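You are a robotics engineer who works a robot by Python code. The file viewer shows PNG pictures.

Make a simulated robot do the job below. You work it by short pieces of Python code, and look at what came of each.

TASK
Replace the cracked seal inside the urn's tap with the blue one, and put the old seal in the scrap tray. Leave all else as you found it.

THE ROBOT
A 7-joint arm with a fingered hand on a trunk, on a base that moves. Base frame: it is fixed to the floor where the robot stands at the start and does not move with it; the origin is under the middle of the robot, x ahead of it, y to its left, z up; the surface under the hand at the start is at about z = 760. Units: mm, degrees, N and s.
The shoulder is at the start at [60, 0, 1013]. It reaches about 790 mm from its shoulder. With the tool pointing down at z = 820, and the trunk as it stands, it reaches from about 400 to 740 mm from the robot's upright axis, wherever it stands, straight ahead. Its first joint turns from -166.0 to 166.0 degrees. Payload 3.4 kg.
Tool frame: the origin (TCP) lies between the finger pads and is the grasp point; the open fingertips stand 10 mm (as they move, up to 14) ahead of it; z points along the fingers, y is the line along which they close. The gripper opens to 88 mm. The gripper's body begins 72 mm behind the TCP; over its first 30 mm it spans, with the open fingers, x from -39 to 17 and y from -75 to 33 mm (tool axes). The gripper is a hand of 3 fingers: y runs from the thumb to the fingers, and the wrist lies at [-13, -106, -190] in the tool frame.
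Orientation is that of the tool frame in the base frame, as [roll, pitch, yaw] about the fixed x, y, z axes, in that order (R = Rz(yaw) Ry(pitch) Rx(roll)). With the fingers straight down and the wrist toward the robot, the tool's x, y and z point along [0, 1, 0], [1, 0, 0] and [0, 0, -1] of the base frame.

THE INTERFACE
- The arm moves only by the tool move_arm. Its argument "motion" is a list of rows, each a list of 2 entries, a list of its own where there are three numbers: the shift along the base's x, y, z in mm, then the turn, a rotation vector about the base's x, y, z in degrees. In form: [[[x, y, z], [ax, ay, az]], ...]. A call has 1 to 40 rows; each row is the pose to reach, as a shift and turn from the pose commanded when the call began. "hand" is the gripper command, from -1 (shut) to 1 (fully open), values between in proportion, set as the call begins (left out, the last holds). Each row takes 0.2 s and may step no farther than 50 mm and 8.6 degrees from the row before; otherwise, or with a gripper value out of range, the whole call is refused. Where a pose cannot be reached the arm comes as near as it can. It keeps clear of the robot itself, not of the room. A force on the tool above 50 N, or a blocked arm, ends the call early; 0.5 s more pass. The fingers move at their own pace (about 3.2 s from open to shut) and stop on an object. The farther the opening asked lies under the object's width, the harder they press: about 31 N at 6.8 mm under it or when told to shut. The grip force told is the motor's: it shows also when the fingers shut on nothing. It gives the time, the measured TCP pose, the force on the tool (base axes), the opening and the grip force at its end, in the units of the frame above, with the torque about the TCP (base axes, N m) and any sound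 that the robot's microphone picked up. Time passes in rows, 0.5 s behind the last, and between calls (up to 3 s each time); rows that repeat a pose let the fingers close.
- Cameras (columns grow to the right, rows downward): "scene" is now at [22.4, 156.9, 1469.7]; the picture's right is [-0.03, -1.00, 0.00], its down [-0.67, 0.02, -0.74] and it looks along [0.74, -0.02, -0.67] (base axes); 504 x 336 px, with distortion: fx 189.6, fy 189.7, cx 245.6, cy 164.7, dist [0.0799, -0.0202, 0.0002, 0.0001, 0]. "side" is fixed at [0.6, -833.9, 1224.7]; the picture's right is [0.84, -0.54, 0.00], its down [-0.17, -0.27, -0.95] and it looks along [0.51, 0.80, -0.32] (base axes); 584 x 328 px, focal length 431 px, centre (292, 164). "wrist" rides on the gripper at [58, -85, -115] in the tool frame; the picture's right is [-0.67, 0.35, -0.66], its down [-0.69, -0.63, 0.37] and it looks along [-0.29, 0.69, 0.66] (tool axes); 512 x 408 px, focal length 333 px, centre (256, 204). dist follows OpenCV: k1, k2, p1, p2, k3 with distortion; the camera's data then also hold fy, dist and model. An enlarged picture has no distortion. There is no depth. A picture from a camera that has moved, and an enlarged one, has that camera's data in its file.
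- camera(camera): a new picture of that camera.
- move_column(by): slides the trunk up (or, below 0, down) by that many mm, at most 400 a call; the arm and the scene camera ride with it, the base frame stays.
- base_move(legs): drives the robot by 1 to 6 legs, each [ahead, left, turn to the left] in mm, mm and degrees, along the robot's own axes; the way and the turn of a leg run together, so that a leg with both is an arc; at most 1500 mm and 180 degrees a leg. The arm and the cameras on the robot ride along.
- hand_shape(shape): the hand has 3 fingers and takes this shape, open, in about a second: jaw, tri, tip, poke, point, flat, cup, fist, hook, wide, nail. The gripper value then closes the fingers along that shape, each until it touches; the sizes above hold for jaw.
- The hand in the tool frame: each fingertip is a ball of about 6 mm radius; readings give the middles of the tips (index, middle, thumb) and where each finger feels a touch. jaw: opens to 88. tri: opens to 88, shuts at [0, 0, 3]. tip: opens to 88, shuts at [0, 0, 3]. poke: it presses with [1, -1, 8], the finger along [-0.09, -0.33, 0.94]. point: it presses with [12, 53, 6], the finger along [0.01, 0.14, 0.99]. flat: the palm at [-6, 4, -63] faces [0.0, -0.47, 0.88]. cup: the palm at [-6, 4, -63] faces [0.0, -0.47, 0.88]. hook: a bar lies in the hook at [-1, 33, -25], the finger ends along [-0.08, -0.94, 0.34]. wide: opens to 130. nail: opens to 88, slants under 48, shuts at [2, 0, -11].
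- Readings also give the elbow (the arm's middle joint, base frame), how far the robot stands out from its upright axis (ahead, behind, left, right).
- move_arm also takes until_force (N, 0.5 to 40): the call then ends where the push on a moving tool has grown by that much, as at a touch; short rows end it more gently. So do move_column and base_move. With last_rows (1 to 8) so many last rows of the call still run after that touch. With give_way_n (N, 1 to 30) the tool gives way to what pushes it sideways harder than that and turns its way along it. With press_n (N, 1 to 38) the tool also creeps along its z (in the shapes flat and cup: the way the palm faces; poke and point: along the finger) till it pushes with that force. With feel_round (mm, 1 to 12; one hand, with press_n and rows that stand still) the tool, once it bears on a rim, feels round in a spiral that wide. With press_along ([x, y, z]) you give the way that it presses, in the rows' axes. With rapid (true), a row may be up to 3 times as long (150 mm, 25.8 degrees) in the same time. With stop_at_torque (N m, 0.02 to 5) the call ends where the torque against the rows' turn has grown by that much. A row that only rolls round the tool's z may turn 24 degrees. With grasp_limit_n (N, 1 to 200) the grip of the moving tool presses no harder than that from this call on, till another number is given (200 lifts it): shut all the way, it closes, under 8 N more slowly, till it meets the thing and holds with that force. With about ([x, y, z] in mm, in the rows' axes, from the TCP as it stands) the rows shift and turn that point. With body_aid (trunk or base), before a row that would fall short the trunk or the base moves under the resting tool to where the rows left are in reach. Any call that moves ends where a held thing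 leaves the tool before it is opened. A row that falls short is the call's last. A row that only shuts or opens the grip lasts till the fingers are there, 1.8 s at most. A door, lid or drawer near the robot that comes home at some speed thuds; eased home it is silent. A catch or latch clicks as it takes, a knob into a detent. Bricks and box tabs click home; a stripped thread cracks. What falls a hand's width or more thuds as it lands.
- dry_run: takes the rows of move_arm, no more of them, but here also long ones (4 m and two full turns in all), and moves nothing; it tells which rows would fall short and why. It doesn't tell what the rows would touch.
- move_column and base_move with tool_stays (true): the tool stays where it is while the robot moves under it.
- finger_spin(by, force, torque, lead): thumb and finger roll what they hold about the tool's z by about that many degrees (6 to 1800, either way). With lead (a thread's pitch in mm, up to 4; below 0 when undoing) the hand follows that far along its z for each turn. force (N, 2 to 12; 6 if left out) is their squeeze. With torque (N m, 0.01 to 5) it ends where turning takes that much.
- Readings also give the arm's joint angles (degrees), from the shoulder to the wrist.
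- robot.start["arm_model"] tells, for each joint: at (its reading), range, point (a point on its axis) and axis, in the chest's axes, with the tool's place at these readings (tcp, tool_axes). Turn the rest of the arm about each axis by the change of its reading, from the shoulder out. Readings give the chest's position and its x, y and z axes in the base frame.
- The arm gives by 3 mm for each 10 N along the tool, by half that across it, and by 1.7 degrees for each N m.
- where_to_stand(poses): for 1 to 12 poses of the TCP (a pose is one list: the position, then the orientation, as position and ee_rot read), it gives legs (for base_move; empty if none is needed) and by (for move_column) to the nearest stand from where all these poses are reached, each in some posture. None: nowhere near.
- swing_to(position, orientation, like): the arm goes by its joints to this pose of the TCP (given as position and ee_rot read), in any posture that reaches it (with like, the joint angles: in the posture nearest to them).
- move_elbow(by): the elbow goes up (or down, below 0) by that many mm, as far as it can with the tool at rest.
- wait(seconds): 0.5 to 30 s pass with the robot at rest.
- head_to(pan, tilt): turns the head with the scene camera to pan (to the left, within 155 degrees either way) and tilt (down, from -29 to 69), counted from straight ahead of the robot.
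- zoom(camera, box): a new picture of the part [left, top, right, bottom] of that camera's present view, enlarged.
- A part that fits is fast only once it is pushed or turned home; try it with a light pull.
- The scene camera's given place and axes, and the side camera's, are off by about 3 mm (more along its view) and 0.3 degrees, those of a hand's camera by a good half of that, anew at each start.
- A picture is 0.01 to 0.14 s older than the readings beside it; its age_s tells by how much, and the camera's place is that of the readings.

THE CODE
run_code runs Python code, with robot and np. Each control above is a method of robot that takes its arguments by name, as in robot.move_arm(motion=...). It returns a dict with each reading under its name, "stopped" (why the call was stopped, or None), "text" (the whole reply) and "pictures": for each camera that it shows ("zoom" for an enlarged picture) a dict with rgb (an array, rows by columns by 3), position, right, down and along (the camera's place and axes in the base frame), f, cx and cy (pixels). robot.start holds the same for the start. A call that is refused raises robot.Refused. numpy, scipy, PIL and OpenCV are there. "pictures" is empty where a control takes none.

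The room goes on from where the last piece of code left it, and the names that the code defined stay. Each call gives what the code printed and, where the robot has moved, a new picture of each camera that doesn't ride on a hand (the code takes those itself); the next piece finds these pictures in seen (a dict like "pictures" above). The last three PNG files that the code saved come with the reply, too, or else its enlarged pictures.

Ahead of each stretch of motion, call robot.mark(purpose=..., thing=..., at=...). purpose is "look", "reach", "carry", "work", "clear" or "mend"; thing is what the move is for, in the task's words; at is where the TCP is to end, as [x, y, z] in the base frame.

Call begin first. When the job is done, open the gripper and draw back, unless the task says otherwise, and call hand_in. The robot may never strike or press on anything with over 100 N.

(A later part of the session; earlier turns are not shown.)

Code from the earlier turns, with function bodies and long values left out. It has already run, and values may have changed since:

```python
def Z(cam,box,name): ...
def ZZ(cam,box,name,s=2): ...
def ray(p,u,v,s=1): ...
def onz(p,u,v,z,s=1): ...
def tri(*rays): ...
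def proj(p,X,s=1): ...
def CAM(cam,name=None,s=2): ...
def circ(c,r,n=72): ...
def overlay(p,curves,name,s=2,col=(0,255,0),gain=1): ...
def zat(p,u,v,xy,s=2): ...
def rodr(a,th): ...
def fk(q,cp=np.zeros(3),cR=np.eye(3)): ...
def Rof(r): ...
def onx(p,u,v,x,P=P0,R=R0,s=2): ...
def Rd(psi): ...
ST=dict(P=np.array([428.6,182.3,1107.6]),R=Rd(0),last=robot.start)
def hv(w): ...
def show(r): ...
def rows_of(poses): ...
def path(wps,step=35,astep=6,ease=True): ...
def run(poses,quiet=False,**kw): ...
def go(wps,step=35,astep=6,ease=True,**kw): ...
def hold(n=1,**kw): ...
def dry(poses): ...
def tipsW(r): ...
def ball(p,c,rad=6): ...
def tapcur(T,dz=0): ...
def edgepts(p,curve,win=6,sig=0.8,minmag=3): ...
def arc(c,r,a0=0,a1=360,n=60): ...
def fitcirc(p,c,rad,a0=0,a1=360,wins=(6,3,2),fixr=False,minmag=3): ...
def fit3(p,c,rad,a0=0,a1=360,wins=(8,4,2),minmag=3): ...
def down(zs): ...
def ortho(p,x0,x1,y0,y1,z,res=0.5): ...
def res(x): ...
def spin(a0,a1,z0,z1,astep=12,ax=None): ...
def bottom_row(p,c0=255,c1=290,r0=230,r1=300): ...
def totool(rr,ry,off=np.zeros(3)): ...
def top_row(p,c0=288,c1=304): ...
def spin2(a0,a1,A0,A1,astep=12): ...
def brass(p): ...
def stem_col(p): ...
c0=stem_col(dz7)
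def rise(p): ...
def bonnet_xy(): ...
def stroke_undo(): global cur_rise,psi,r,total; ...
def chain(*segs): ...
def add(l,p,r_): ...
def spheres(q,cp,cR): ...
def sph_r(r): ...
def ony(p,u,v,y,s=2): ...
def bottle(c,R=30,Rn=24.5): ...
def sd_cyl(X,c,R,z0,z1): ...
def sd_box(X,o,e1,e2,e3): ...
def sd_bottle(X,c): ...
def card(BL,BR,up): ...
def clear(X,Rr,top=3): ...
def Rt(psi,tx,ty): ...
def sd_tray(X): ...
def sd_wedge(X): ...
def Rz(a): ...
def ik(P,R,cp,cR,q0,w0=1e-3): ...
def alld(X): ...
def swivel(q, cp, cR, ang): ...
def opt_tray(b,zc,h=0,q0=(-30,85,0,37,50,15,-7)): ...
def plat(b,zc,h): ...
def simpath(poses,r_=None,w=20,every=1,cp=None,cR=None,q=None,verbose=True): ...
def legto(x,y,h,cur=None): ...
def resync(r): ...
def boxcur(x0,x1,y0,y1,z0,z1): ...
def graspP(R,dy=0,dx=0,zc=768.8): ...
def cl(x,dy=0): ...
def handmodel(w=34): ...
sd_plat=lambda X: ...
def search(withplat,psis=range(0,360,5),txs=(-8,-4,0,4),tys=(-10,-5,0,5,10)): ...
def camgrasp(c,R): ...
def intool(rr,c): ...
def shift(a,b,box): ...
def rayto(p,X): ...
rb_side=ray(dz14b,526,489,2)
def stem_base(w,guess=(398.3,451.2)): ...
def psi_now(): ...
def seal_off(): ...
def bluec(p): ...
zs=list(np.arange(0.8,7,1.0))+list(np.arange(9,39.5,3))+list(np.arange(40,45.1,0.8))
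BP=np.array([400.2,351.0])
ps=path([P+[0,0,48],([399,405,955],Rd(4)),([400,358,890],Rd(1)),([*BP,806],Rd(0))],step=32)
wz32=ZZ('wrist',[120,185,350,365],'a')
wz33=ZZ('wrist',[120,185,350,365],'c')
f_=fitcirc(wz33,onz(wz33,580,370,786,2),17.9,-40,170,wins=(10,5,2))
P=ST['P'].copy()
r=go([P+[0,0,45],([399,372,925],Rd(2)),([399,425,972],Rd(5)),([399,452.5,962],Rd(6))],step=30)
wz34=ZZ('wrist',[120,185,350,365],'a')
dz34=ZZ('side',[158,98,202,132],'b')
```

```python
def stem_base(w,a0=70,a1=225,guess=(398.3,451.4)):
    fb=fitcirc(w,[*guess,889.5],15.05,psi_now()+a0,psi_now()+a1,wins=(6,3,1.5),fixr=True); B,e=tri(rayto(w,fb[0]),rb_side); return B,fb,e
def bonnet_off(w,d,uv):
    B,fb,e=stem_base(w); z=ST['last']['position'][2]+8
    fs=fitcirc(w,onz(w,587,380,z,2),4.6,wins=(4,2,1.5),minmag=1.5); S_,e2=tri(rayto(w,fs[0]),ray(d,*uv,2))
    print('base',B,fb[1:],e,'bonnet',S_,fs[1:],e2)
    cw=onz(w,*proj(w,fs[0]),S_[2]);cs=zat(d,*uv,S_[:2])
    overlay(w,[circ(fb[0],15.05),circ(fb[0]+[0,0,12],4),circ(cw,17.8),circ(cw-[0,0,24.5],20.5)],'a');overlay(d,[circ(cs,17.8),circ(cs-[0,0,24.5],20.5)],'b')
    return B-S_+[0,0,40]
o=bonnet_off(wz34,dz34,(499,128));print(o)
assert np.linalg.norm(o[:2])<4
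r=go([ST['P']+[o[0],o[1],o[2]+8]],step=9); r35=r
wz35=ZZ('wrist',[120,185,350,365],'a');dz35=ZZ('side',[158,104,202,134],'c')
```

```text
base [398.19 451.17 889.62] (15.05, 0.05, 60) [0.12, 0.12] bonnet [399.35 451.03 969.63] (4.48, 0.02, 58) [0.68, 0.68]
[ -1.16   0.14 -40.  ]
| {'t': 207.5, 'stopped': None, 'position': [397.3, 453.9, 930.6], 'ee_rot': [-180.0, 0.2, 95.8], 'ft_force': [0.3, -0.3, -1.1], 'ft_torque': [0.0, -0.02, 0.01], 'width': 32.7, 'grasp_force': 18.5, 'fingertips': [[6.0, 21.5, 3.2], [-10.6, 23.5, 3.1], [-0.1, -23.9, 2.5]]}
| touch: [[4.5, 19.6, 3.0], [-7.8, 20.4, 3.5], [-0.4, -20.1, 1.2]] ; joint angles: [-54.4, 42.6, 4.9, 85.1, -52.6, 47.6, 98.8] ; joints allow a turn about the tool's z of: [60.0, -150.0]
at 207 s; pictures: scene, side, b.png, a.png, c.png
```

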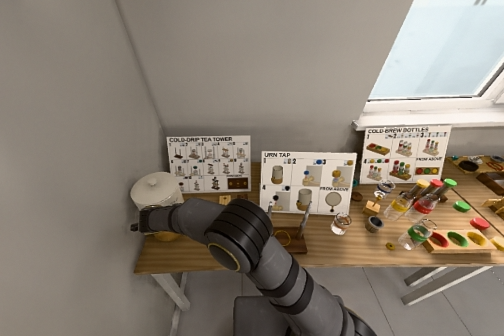

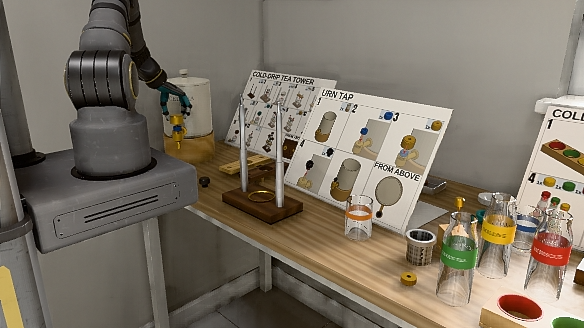

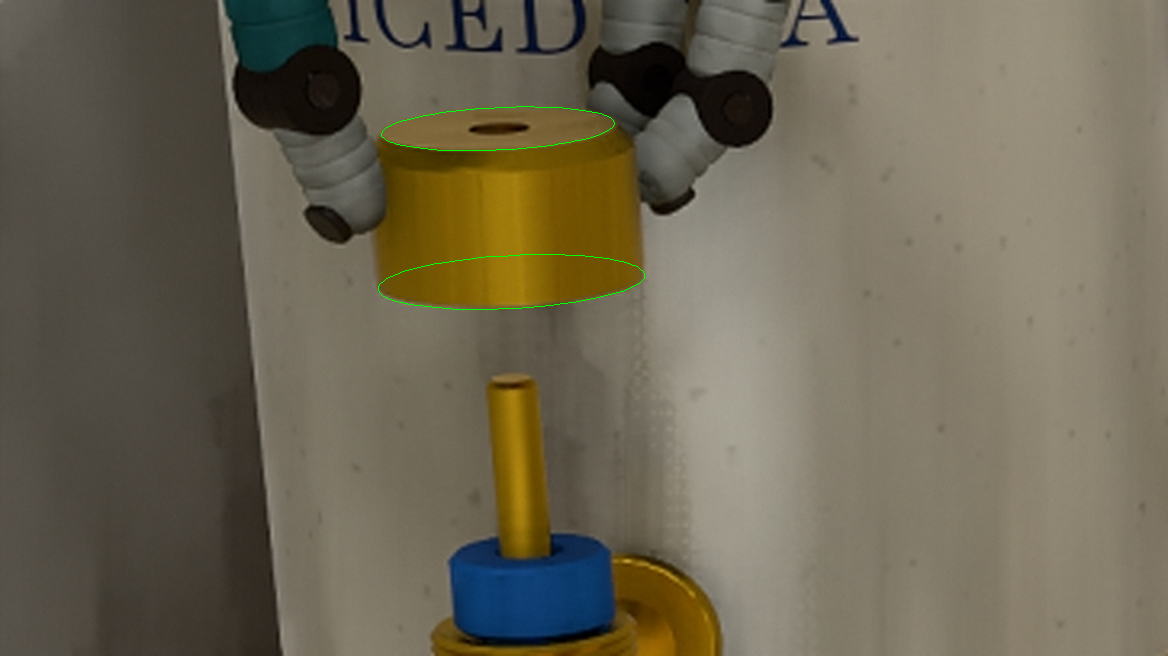

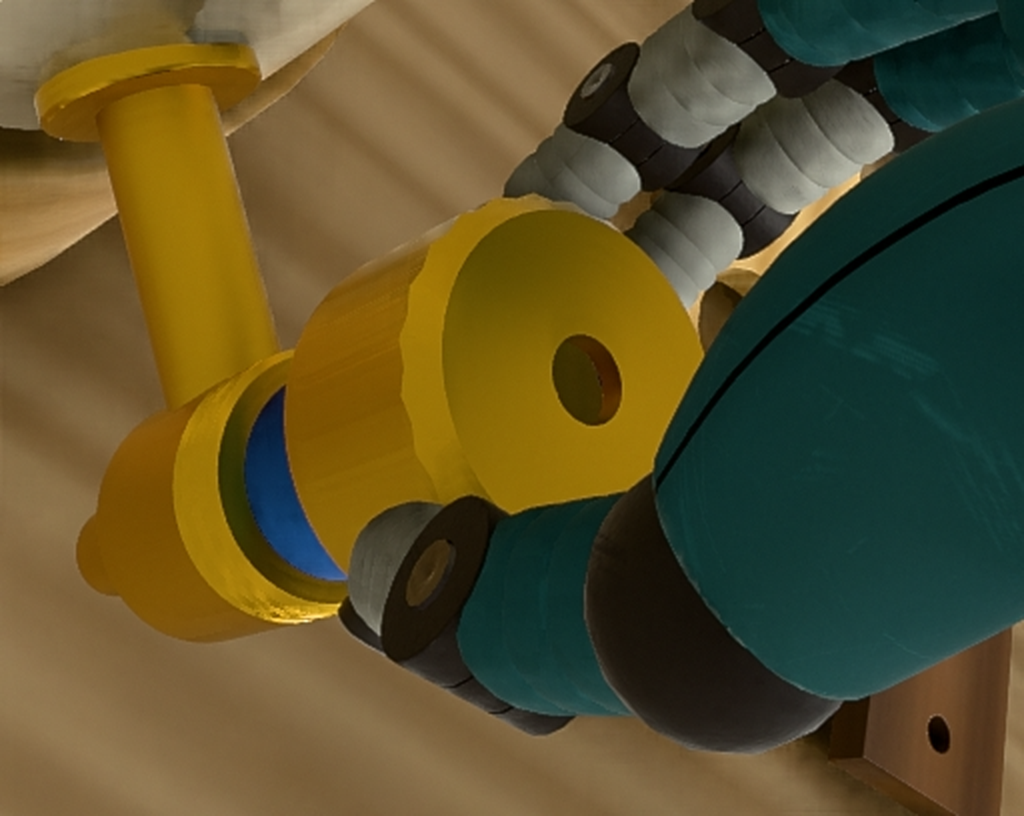

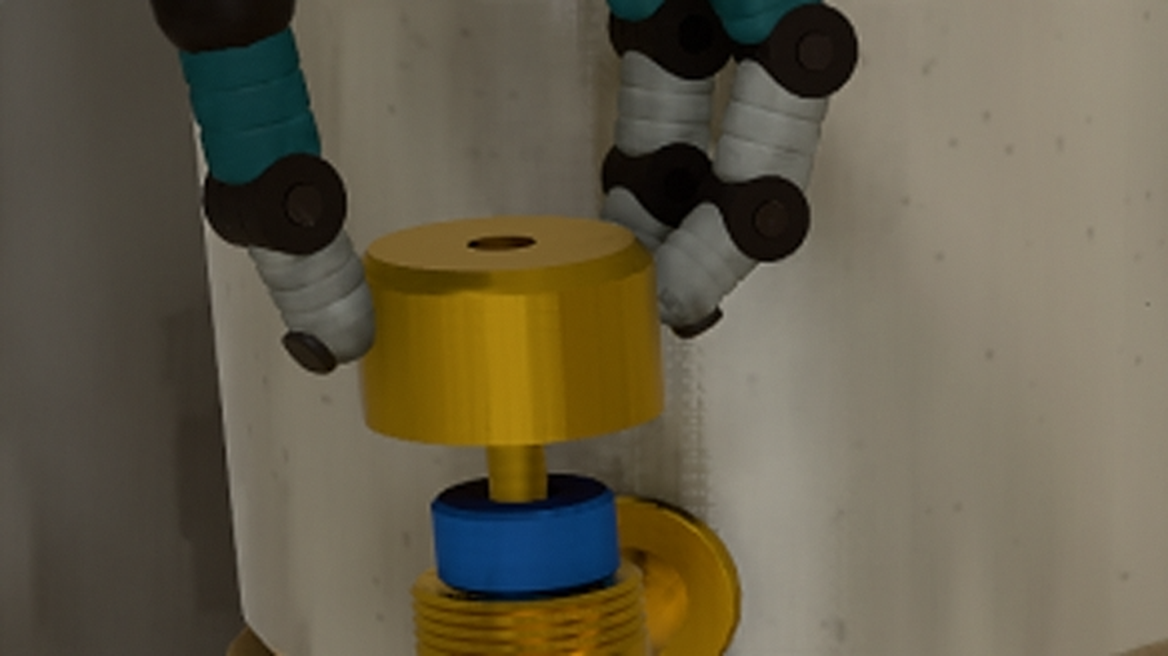

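```python
def stem_base(w,a0=75,a1=205,guess=(398.3,451.4)):
    fb=fitcirc(w,[*guess,889.5],15.1,psi_now()+a0,psi_now()+a1,wins=(6,3,1.5),fixr=True); B,e=tri(rayto(w,fb[0]),rb_side); return B,fb,e
o=bonnet_off(wz35,dz35,(502,242));print(o)
assert np.linalg.norm(o[:2])<2
P=ST['P']+[o[0],o[1],0]
r=run([(P-[0,0,z],ST['R']) for z in (1,2.2,3.4,4.6,5.8,7,8.5,10,12,14)],until_force=4); r36=r
wz36=ZZ('wrist',[120,185,350,365],'a');dz36=ZZ('side',[158,108,202,138],'b');print(rise(dz36))
```

```text
base [397.89 451.34 889.37] (15.1, 0.07, 60) [0.52, 0.52] bonnet [398.44 451.39 937.16] (4.48, 0.03, 60) [0.96, 0.96]
[-0.55 -0.06 -7.79]
| {'t': 210.0, 'stopped': None, 'position': [397.1, 451.7, 916.7], 'ee_rot': [-180.0, 0.2, 95.8], 'ft_force': [0.5, 1.6, -0.8], 'ft_torque': [-0.01, -0.01, 0.04], 'width': 32.7, 'grasp_force': 18.3, 'fingertips': [[6.0, 21.5, 3.2], [-8.7, 23.2, 3.5], [2.7, -22.3, 1.4]]}
| touch: [[5.1, 18.9, 3.4], [-8.1, 20.5, 3.5], [1.1, -19.9, 2.4]] ; joint angles: [-55.0, 43.9, 4.1, 85.7, -53.6, 46.2, 100.7] ; joints allow a turn about the tool's z of: [60.0, -150.0]
16.79
at 210 s; pictures: scene, side, a.png, b.png
```

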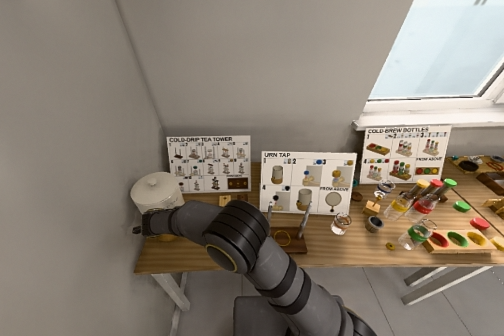

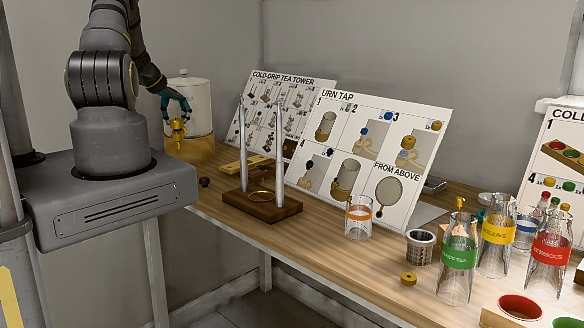

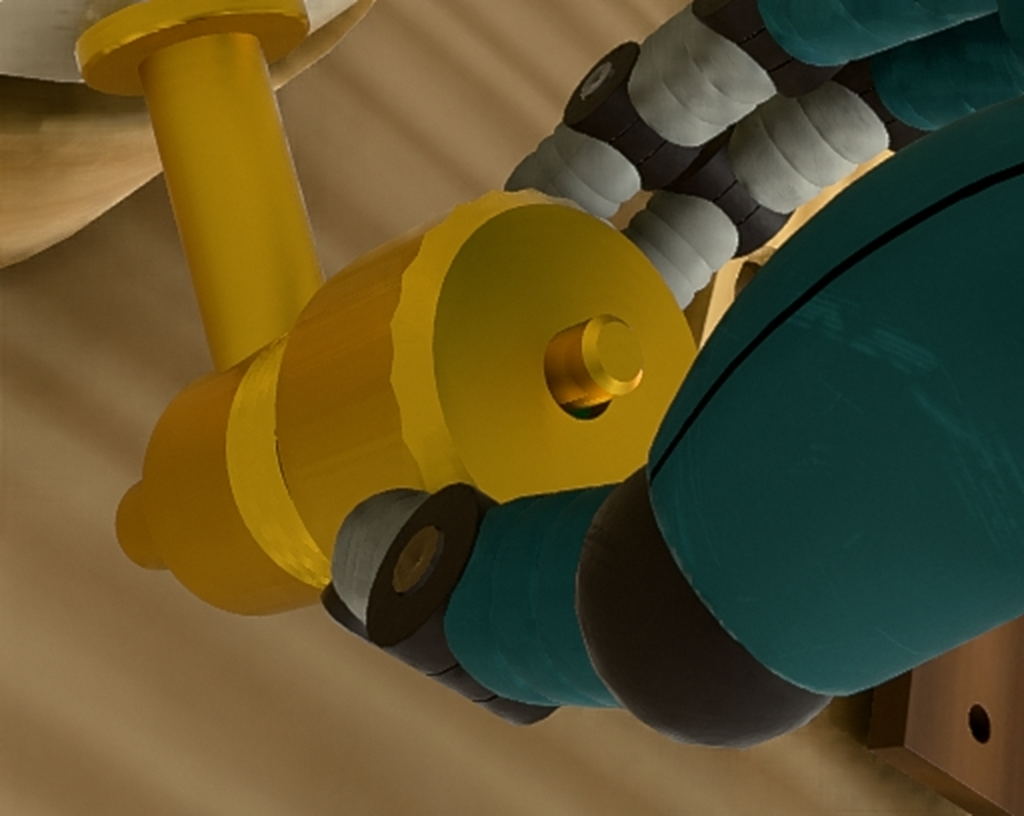

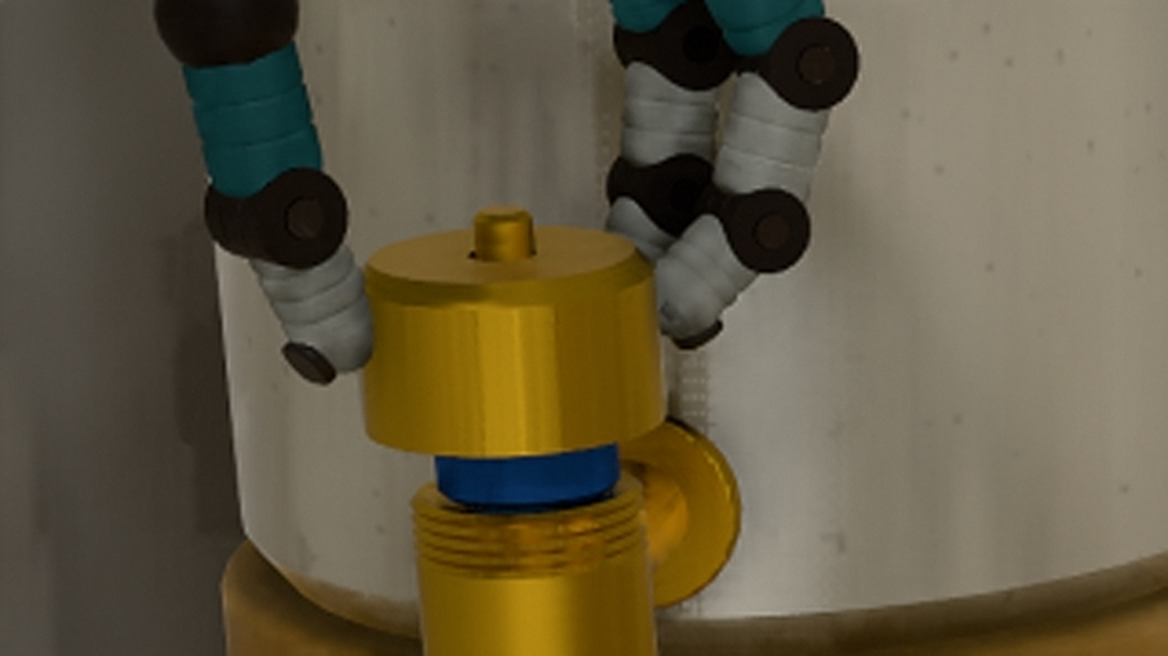

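```python
OFF=np.array([-1.3,-0.4,0])
A=ST['P']+ST['R']@OFF+[0.4,0.8,0]; print(A)
ps=spin2(6,50,A,A-[0,0,6],astep=8)+spin2(50,-30,A-[0,0,12],A-[0,0,14],astep=10)
simpath(ps,w=49)
print()
simpath(ps,w=49,cp=np.array(r['chest position'])-[0,0,90],every=2)
dry(ps)
```

```text
[397.43 452.05 916.  ]
0 [398. 453. 915.] [-55.  43.   4.  87. -55.  43.  99.] 0.0 arm [(120.3, 'urn', 13)] hand [(17.8, 'urn', 20), (284.8, 'rods', 85)]
1 [397. 453. 914.] [-53.  41.   5.  91. -58.  37.  95.] 0.0 arm [(124.1, 'urn', 13)] hand [(14.9, 'urn', 20), (274.8, 'rods', 109)]
2 [397. 453. 913.] [-51.  40.   5.  94. -60.  31.  91.] 0.0 arm [(127.1, 'urn', 13)] hand [(12.6, 'urn', 20), (261.3, 'rods', 109)]
3 [397. 453. 912.] [-49.  39.   6.  96. -63.  26.  86.] 0.0 arm [(129.3, 'urn', 13)] hand [(11.1, 'urn', 20), (247.8, 'rods', 109)]
4 [397. 453. 911.] [-46.  38.   7.  97. -64.  21.  80.] 0.0 arm [(130.7, 'urn', 13)] hand [(8.1, 'urn', 19), (234.6, 'rods', 109)]
5 [397. 453. 910.] [-42.  38.  11.  99. -64.  16.  72.] 0.0 arm [(131.3, 'urn', 13)] hand [(4.1, 'urn', 19), (221.9, 'rods', 109)]
6 [397. 453. 910.] [-39.  38.  13.  99. -64.  15.  68.] 0.0 arm [(131.4, 'urn', 13)] hand [(2.4, 'urn', 19), (215.9, 'rods', 109)]
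7 [397. 453. 904.] [-44.  39.   9.  98. -66.  16.  76.] 0.0 arm [(128.1, 'urn', 13)] hand [(4.7, 'urn', 19), (222.8, 'rods', 109)]
8 [397. 453. 904.] [-48.  40.   6.  97. -65.  23.  86.] 0.0 arm [(126.1, 'urn', 13)] hand [(10.6, 'urn', 19), (240.2, 'rods', 109)]
9 [397. 453. 903.] [-52.  41.   5.  94. -62.  30.  93.] 0.0 arm [(122.5, 'urn', 13)] hand [(12.4, 'urn', 20), (258.3, 'rods', 109)]
10 [397. 453. 903.] [-54.  43.   4.  90. -59.  38.  98.] 0.0 arm [(117.3, 'urn', 13)] hand [(12.8, 'urn', 24), (276.4, 'rods', 109)]
11 [398. 453. 903.] [-55.  46.   4.  85. -55.  46. 103.] 0.0 arm [(110.6, 'urn', 13)] hand [(12.7, 'urn', 24), (289.3, 'rods', 10)]
12 [398. 453. 903.] [-57.  49.   4.  79. -51.  54. 108.] 0.0 arm [(102.6, 'urn', 13)] hand [(12.5, 'urn', 24), (293.9, 'rods', 11)]
13 [398. 453. 902.] [-58.  53.   4.  72. -46.  62. 112.] 0.0 arm [(93.2, 'urn', 13)] hand [(12.4, 'urn', 24), (286.4, 'rods', 19)]
14 [398. 453. 902.] [-58.  58.   3.  64. -43.  70. 116.] 0.0 arm [(82.9, 'urn', 13)] hand [(12.3, 'urn', 25), (279.7, 'rods', 19)]
15 [398. 453. 902.] [-58.  60.   3.  59. -41.  74. 118.] 0.0 arm [(77.4, 'urn', 13)] hand [(12.2, 'urn', 25), (276.7, 'rods', 19)]

0 [398. 453. 915.] [-52.  34.   8.  85. -48.  52.  88.] 0.0 arm [(121.5, 'urn', 13)] hand [(17.8, 'urn', 20), (284.8, 'rods', 85)]
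2 [397. 453. 913.] [-47.  30.  11.  91. -49.  40.  76.] 0.0 arm [(128.4, 'urn', 13)] hand [(12.6, 'urn', 20), (261.3, 'rods', 109)]
4 [397. 453. 911.] [-39.  28.  16.  95. -47.  30.  60.] 0.0 arm [(132.4, 'urn', 13)] hand [(8.1, 'urn', 19), (234.6, 'rods', 109)]
6 [397. 453. 910.] [-31.  28.  23.  97. -42.  25.  44.] 0.0 arm [(133.4, 'urn', 13)] hand [(2.4, 'urn', 19), (215.9, 'rods', 109)]
8 [397. 453. 904.] [-42.  29.  14.  95. -49.  32.  66.] 0.0 arm [(127.7, 'urn', 13)] hand [(10.6, 'urn', 19), (240.2, 'rods', 109)]
10 [397. 453. 903.] [-50.  33.   9.  88. -50.  47.  86.] 0.0 arm [(118.5, 'urn', 13)] hand [(12.8, 'urn', 24), (276.4, 'rods', 109)]
12 [398. 453. 903.] [-55.  40.   7.  77. -47.  62.  99.] 0.0 arm [(103.6, 'urn', 13)] hand [(12.5, 'urn', 24), (293.9, 'rods', 11)]
14 [398. 453. 902.] [-57.  49.   5.  62. -41.  79. 109.] 0.0 arm [(83.8, 'urn', 13)] hand [(12.3, 'urn', 25), (279.7, 'rods', 19)]
15 [398. 453. 902.] [-58.  52.   4.  57. -40.  83. 112.] 0.0 arm [(78.3, 'urn', 13)] hand [(12.2, 'urn', 25), (276.7, 'rods', 19)]
every row is in reach
fingertips at the last pose, as now bent (base frame): [[420.0, 447.0, 899.0], [414.0, 434.0, 899.0], [379.0, 466.0, 900.0]]
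at 210 s; pictures: scene, side
```

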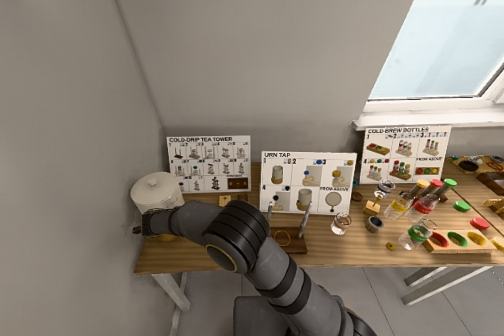

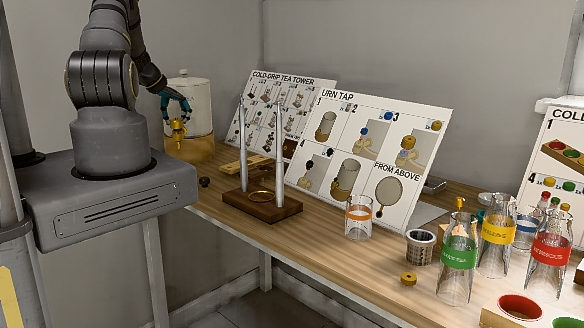

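```python
r=run(spin2(6,48,A,A-[0,0,5.5],astep=9))
dz37=ZZ('side',[158,108,202,138],'c');h=rise(dz37);print(h)
F=np.array(r['ft_force']); P=ST['P']+[*np.clip(0.25*F[:2],-1,1),0]
r=run([(P-[0,0,z],ST['R']) for z in np.arange(1,h-3.5,0.9)],until_force=4); r37=r
wz37=ZZ('wrist',[120,185,350,365],'a');dz37=ZZ('side',[158,108,202,138],'b');print(rise(dz37))
```

```text
| {'t': 211.6, 'stopped': None, 'position': [395.8, 454.0, 909.6], 'ee_rot': [179.8, 0.1, 138.0], 'ft_force': [0.7, -0.1, -2.1], 'ft_torque': [0.0, 0.01, 0.0], 'width': 31.9, 'grasp_force': 17.9, 'fingertips': [[6.0, 21.5, 3.2], [-8.7, 23.2, 3.5], [0.3, -23.1, 1.8]]}
| touch: [[3.7, 18.9, 3.0], [-7.9, 19.6, 2.9], [0.4, -20.3, 2.8]] ; joint angles: [-41.8, 37.7, 10.0, 98.9, -63.5, 14.6, 69.9] ; joints allow a turn about the tool's z of: [100.0, -110.0]
11.88
| {'t': 214.1, 'stopped': "stopped in row 9: the force on the tool changed by as much as was asked; the commanded pose now lies on the row's line, as far along as the tool got", 'position': [395.8, 453.2, 905.1], 'ee_rot': [179.8, 0.1, 137.8], 'ft_force': [-3.6, -1.0, 0.7], 'ft_torque': [0.01, 0.02, 0.02], 'width': 32.0, 'grasp_force': 18.0, 'fingertips': [[5.8, 20.7, 2.4], [-8.7, 23.2, 3.5], [-0.2, -23.8, 2.8]]}
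| touch: [[4.1, 18.7, 2.9], [-7.6, 19.3, 3.0], [0.3, -20.5, 3.2]] ; joint angles: [-42.9, 38.4, 8.5, 98.9, -64.5, 13.7, 71.5] ; joints allow a turn about the tool's z of: [100.0, -110.0] ; stopped in row 9: the force on the tool changed by as much as was asked; the commanded pose now lies on the row's line, as far along as the tool got
6.21
at 214 s; pictures: scene, side, c.png, a.png, b.png
```

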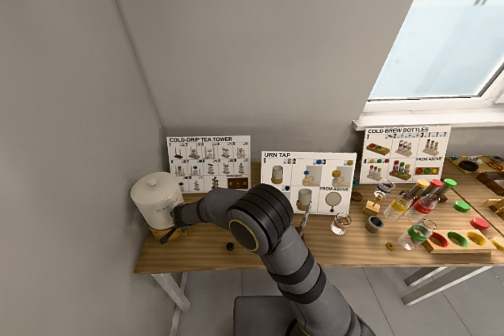

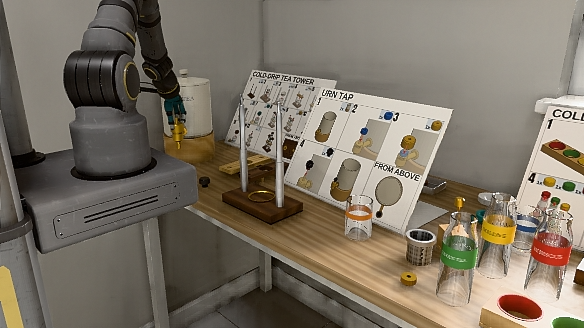

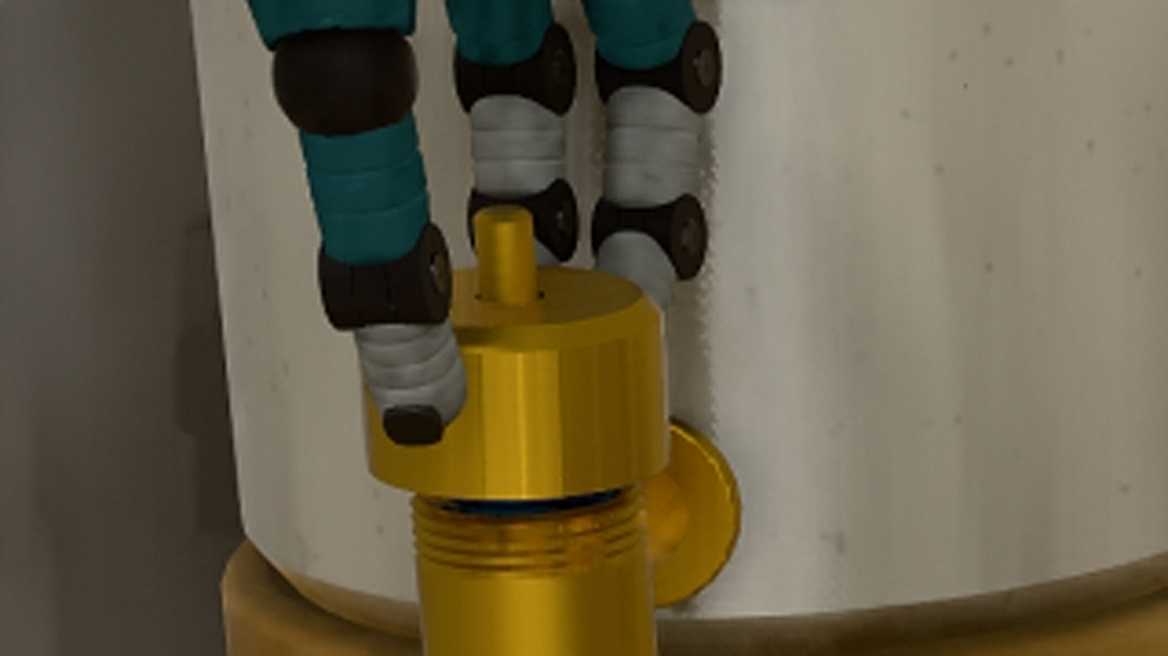

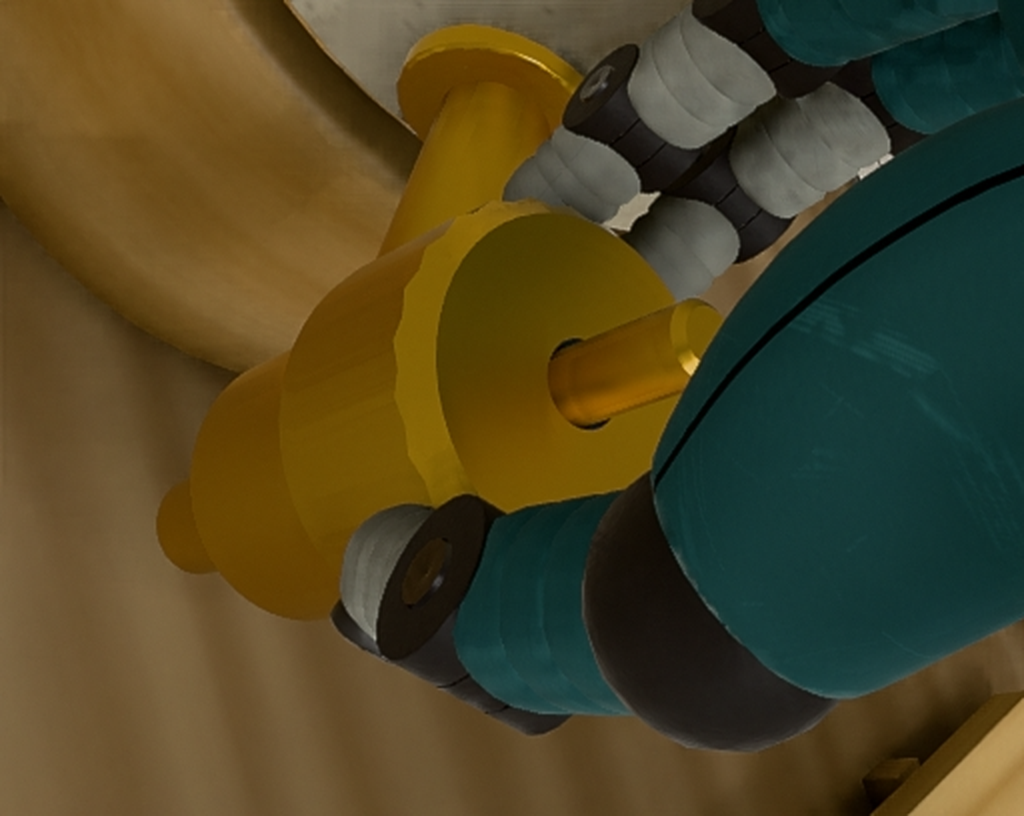

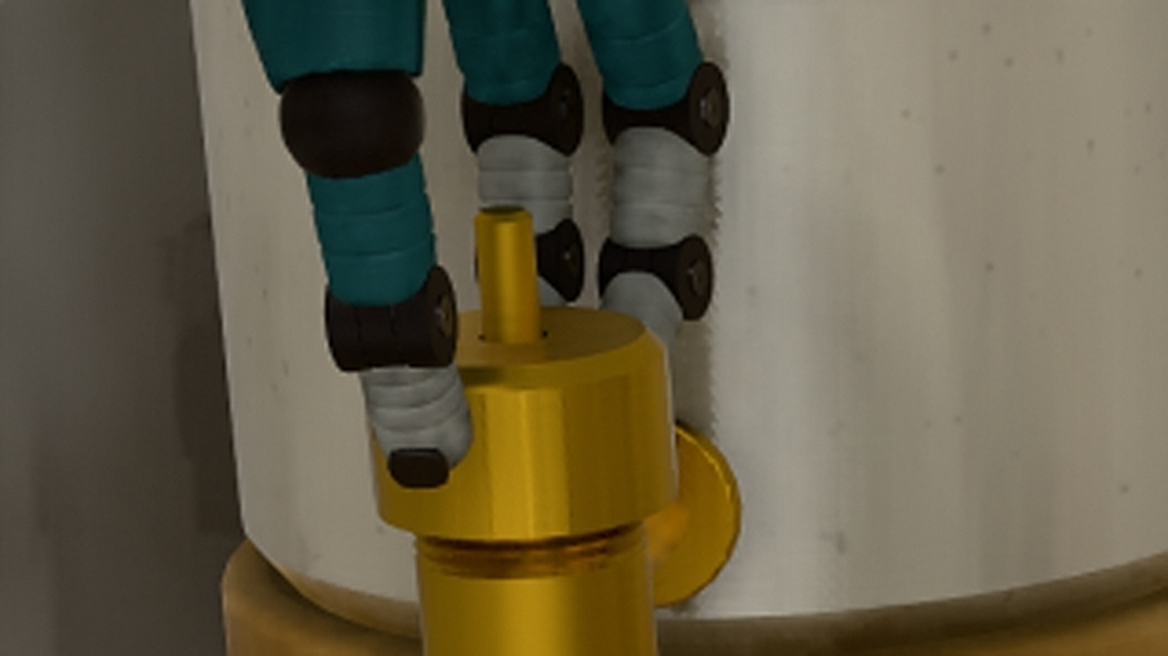

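```python
ST['P']=np.array([P[0],P[1],904.8]); ST['R']=Rd(48)
A=ST['P']+ST['R']@OFF; print(A)
r=run(spin2(48,-30,A+[-0.5,-0.1,-0.8],A+[-0.2,-0.2,-1.3],astep=9),stop_at_torque=0.3)
dz38=ZZ('side',[158,108,202,138],'b');print(rise(dz38),(stem_col(dz38)-c0)/3.7)
wz38=ZZ('wrist',[120,185,350,365],'a')
```

```text
[397.6  452.03 904.8 ]
| {'t': 216.5, 'stopped': None, 'position': [398.4, 453.9, 903.5], 'ee_rot': [179.8, 0.0, 60.1], 'ft_force': [3.4, 0.1, 1.1], 'ft_torque': [0.0, -0.04, 0.02], 'width': 33.1, 'grasp_force': 17.7, 'fingertips': [[4.6, 23.2, 2.6], [-9.5, 24.0, 2.9], [0.6, -23.3, 1.9]]}
| touch: [[2.6, 20.2, 3.3], [-8.1, 21.3, 3.1], [1.5, -18.7, 2.1]] ; joint angles: [-60.2, 60.1, -0.8, 59.0, -37.4, 73.4, 116.7] ; joints allow a turn about the tool's z of: [20.0, -190.0]
5.6 -1.5176337151806794
at 217 s; pictures: scene, side, b.png, a.png
```

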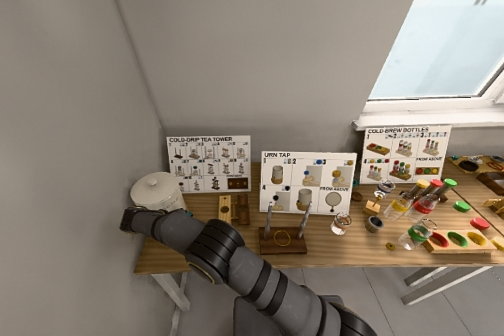

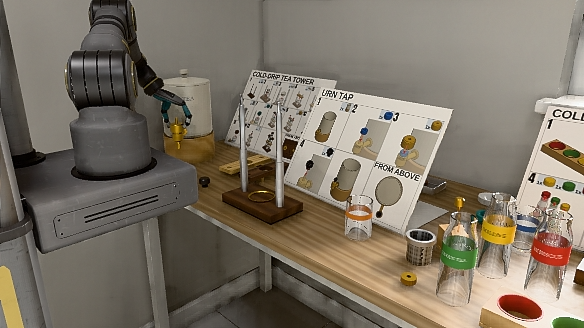

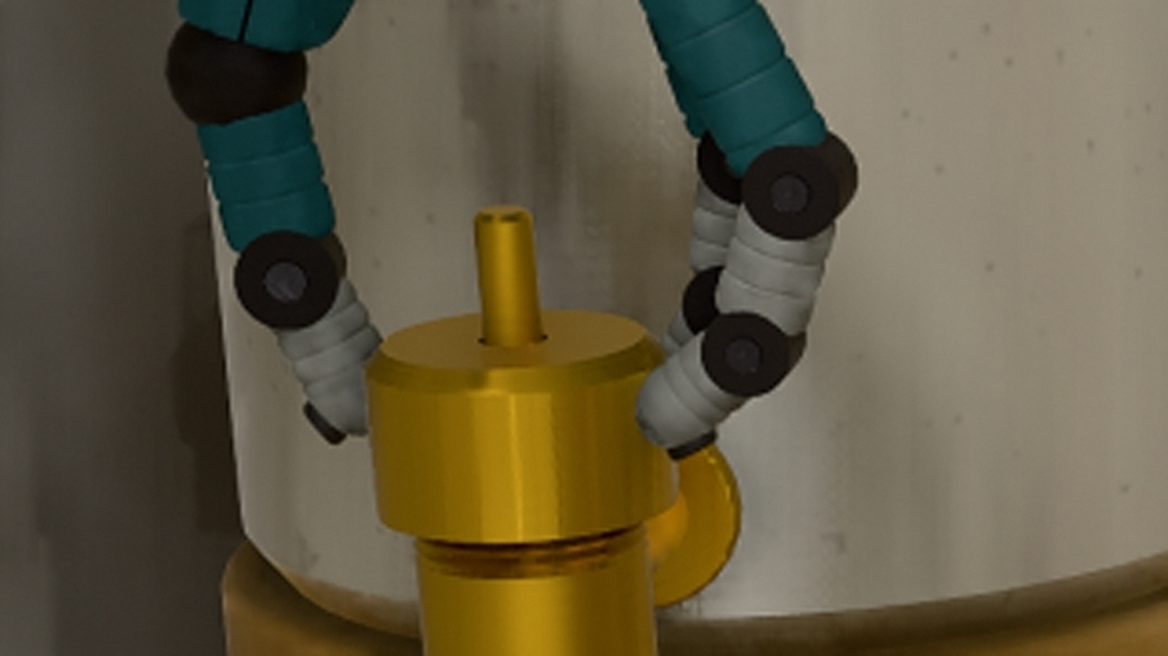

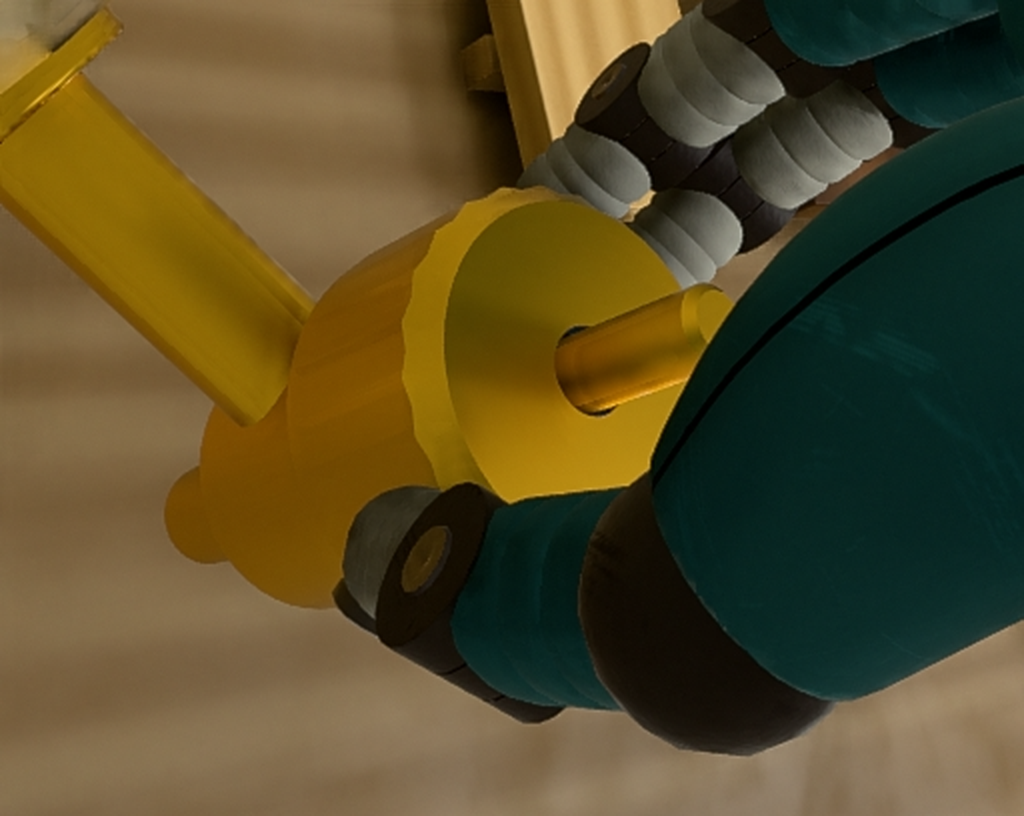

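```python
cur_rise=rise(dz38); psi=-30; total=78
AXY=np.array([397.7,451.8])
def stroke_do(tq=0.3,grip=18,astep=10):
    global total,cur_rise,psi,r
    zb=898.3+cur_rise; A0=[*AXY,zb]
    r=run([(ST['P'],ST['R'])]+spin2(psi,49,ST['P']+ST['R']@OFF,A0,astep=14),hand=hv(49),quiet=True)
    if r['stopped']: show(r); return False
    f0=np.array(r['ft_force']);p0=r['position']
    r=run([(ST['P'],ST['R'])]*2+spin2(49,-31,A0,[*AXY,zb-0.6],astep=astep),hand=-1,grasp_limit_n=grip,stop_at_torque=tq,quiet=True)
    psi=psi_now(); total+=49-psi
    p=ZZ('side',[158,108,202,138],'b'); new=rise(p)
    print(round(total),'rise',new,'shift',round((stem_col(p)-c0)/3.7,2),'t',r['t'],p0,f0,r['position'],r['ft_force'],r['ft_torque'],r['width'],r['stopped'],[l for l in r['text'].split('\n') if 'heard' in l])
    ok=0.3<cur_rise-new<0.6 and not r['stopped'] and np.linalg.norm(r['ft_force'])<9; cur_rise=new
    return ok
for i in range(5):
    if not stroke_do(): break
print(r['joint angles'])
```

```text
158 rise 5.18 shift -1.52 t 222.9 [397.4, 453.2, 903.6] [ 0.  -0.6  0.8] [400.4, 453.3, 902.7] [4.5, 1.2, 0.5] [0.01, 0.01, 0.04] 32.2 None []
238 rise 4.71 shift -1.55 t 230.4 [397.4, 454.0, 902.0] [ 0.4  0.3 -0.4] [400.7, 452.1, 902.1] [7.8, -0.7, 1.0] [-0.01, -0.04, 0.05] 29.2 None []
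318 rise 4.27 shift -1.56 t 237.6 [397.6, 453.5, 901.3] [-0.3  0.1  0.6] [400.6, 452.5, 902.3] [5.4, 2.2, 0.7] [-0.03, -0.04, 0.04] 32.1 None []
398 rise 3.8 shift -1.58 t 245.0 [397.7, 453.7, 900.6] [ 0.7  0.8 -0.3] [399.7, 451.9, 899.7] [4.3, -1.6, -0.6] [-0.03, 0.02, 0.06] 31.7 None []
478 rise 3.36 shift -1.6 t 252.3 [397.6, 453.1, 899.5] [ 0.3 -0.1  0.4] [400.1, 453.2, 901.6] [5.9, 1.0, 0.2] [0.01, -0.01, 0.04] 30.7 None []
[-63.5, 61.4, -7.4, 57.6, -31.1, 72.9, 114.9]
at 252 s; pictures: scene, side, b.png
```

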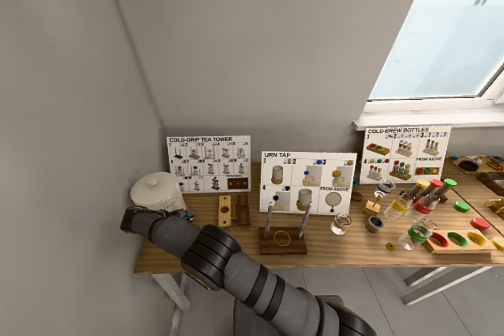

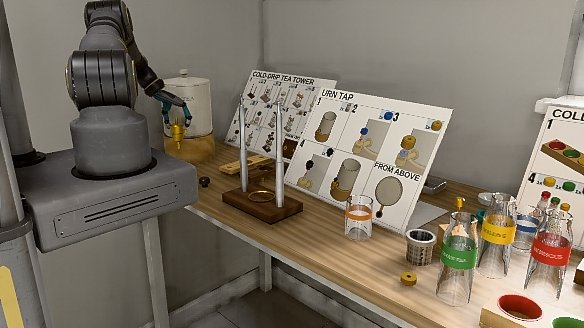

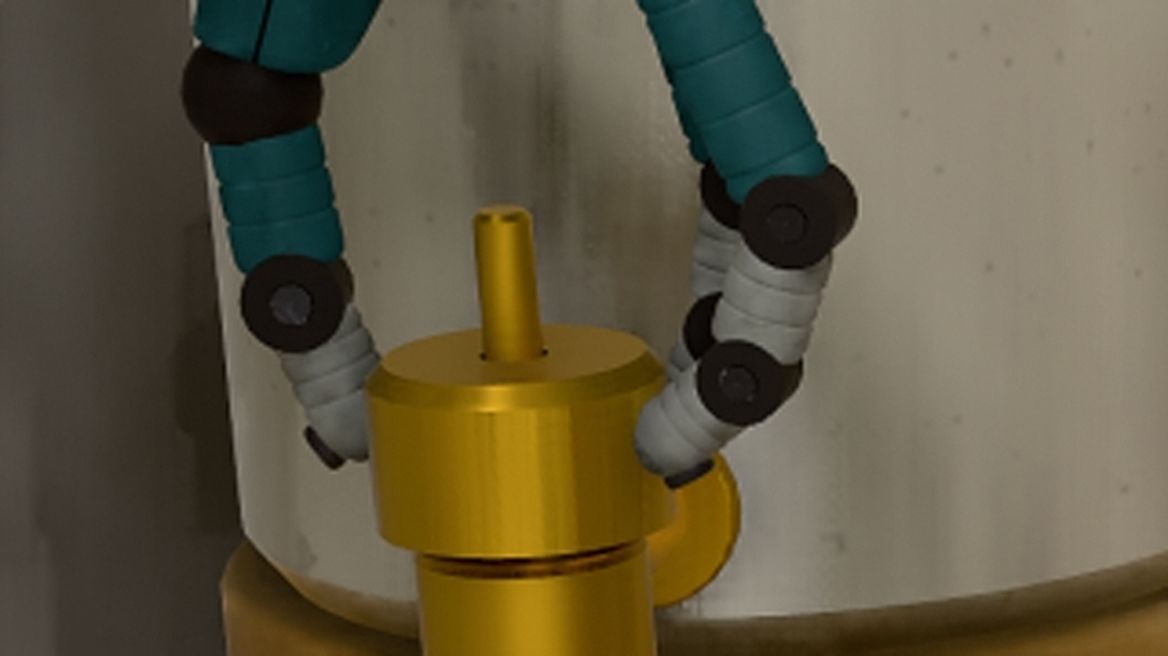

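```python
def stroke_do(tq=0.3,grip=18,astep=10):
    global total,cur_rise,psi,r
    zb=898.5+cur_rise; A0=[*AXY,zb]
    r=run([(ST['P'],ST['R'])]+spin2(psi,49,ST['P']+ST['R']@OFF,A0,astep=14),hand=hv(49),quiet=True)
    if r['stopped']: show(r); return False
    f0=np.array(r['ft_force']);p0=r['position']
    r=run([(ST['P'],ST['R'])]*2+spin2(49,-31,A0,[AXY[0]+1.1,AXY[1],zb-0.6],astep=astep),hand=-1,grasp_limit_n=grip,stop_at_torque=tq,quiet=True)
    psi=psi_now(); total+=49-psi
    p=ZZ('side',[158,108,202,138],'b'); new=rise(p)
    print(round(total),'rise',new,'shift',round((stem_col(p)-c0)/3.7,2),'t',r['t'],p0,f0,r['position'],r['ft_force'],r['ft_torque'],r['width'],r['stopped'],[l for l in r['text'].split('\n') if 'heard' in l])
    ok=0.3<cur_rise-new<0.6 and not r['stopped'] and np.linalg.norm(r['ft_force'])<9; cur_rise=new
    return ok
while cur_rise>0.65:
    if not stroke_do(): break
```

```text
558 rise 2.99 shift -1.62 t 259.7 [396.9, 453.3, 901.7] [-0.3 -0.2 -0.2] [400.5, 451.6, 899.8] [2.9, -1.9, 0.3] [-0.04, -0.02, 0.04] 29.1 None []
638 rise 2.53 shift -1.62 t 266.1 [396.3, 452.4, 901.5] [ 0.7 -0.6 -0.2] [400.8, 452.8, 900.0] [2.0, 2.1, 1.1] [-0.02, -0.02, 0.04] 30.8 None []
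718 rise 2.05 shift -1.64 t 272.7 [397.9, 453.1, 901.5] [0.5 0.4 0.4] [399.8, 451.8, 901.2] [3.9, -1.8, 0.2] [-0.02, -0.03, 0.03] 30.1 None []
798 rise 1.65 shift -1.65 t 279.5 [397.4, 454.2, 900.2] [ 0.   0.4 -0.3] [401.0, 453.0, 899.1] [5.1, 2.5, 0.5] [0.0, -0.03, 0.04] 32.5 None []
878 rise 1.21 shift -1.67 t 286.8 [397.0, 452.9, 900.3] [ 0.5 -0.3  0.4] [400.3, 452.6, 897.8] [3.0, -0.7, 0.3] [0.01, -0.02, 0.06] 31.4 None []
958 rise 0.78 shift -1.67 t 293.5 [396.8, 454.9, 899.1] [0.8 0.1 0.1] [401.0, 452.6, 899.6] [3.4, 1.5, -0.2] [0.04, 0.03, 0.05] 30.9 None []
1038 rise 0.34 shift -1.72 t 301.0 [397.4, 453.0, 897.3] [ 0.7  0.1 -1.1] [400.5, 450.8, 898.0] [3.8, -2.7, 0.0] [-0.03, 0.0, 0.07] 30.5 None []
at 301 s; pictures: scene, side, b.png
```

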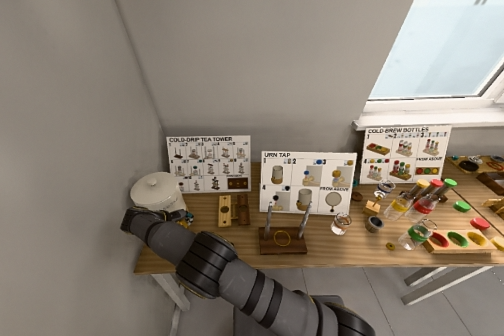

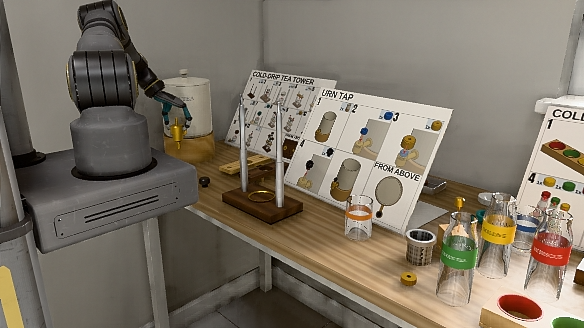

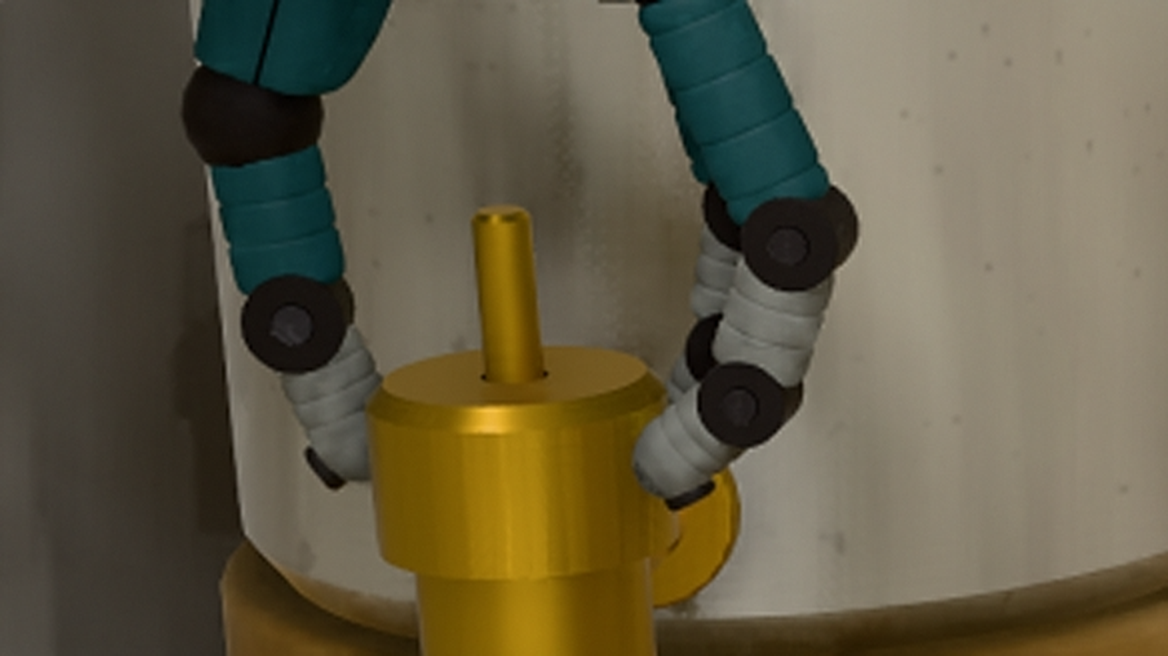

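```python
zb=898.8;A0=np.array([*AXY,zb])
r=run([(ST['P'],ST['R'])]+spin2(psi,49,ST['P']+ST['R']@OFF,A0,astep=14),hand=hv(49),quiet=True)
angs=[45,37,29,23]+list(np.arange(20,-31,-2.5))
ps=[(A0+np.array([1.1,0,-0.5])*(49-a)/80-Rd(a)@OFF,Rd(a)) for a in angs]
r=run([(ST['P'],ST['R'])]*2+ps,hand=-1,grasp_limit_n=26,stop_at_torque=0.35); r40=r
psi=psi_now();print(total+49-psi)
dz40=ZZ('side',[158,108,202,138],'b');print(rise(dz40),(stem_col(dz40)-c0)/3.7)
wz40=ZZ('wrist',[120,185,350,365],'a')
```

```text
| {'t': 311.6, 'stopped': None, 'position': [400.0, 455.2, 897.1], 'ee_rot': [179.9, 0.0, 60.0], 'ft_force': [5.4, 4.7, -0.6], 'ft_torque': [0.03, -0.05, 0.17], 'width': 29.1, 'grasp_force': 25.8, 'fingertips': [[6.6, 20.3, 2.8], [-8.6, 22.9, 2.0], [-1.7, -22.7, 2.6]]}
| touch: [[4.4, 18.1, 2.6], [-8.3, 19.6, 2.9], [-1.7, -19.8, 2.5]] ; joint angles: [-68.8, 62.1, -17.5, 58.6, -22.3, 69.7, 110.9] ; joints allow a turn about the tool's z of: [20.0, -190.0]
1117.0
-0.04 -1.7293403164204604
at 312 s; pictures: scene, side, b.png, a.png
```

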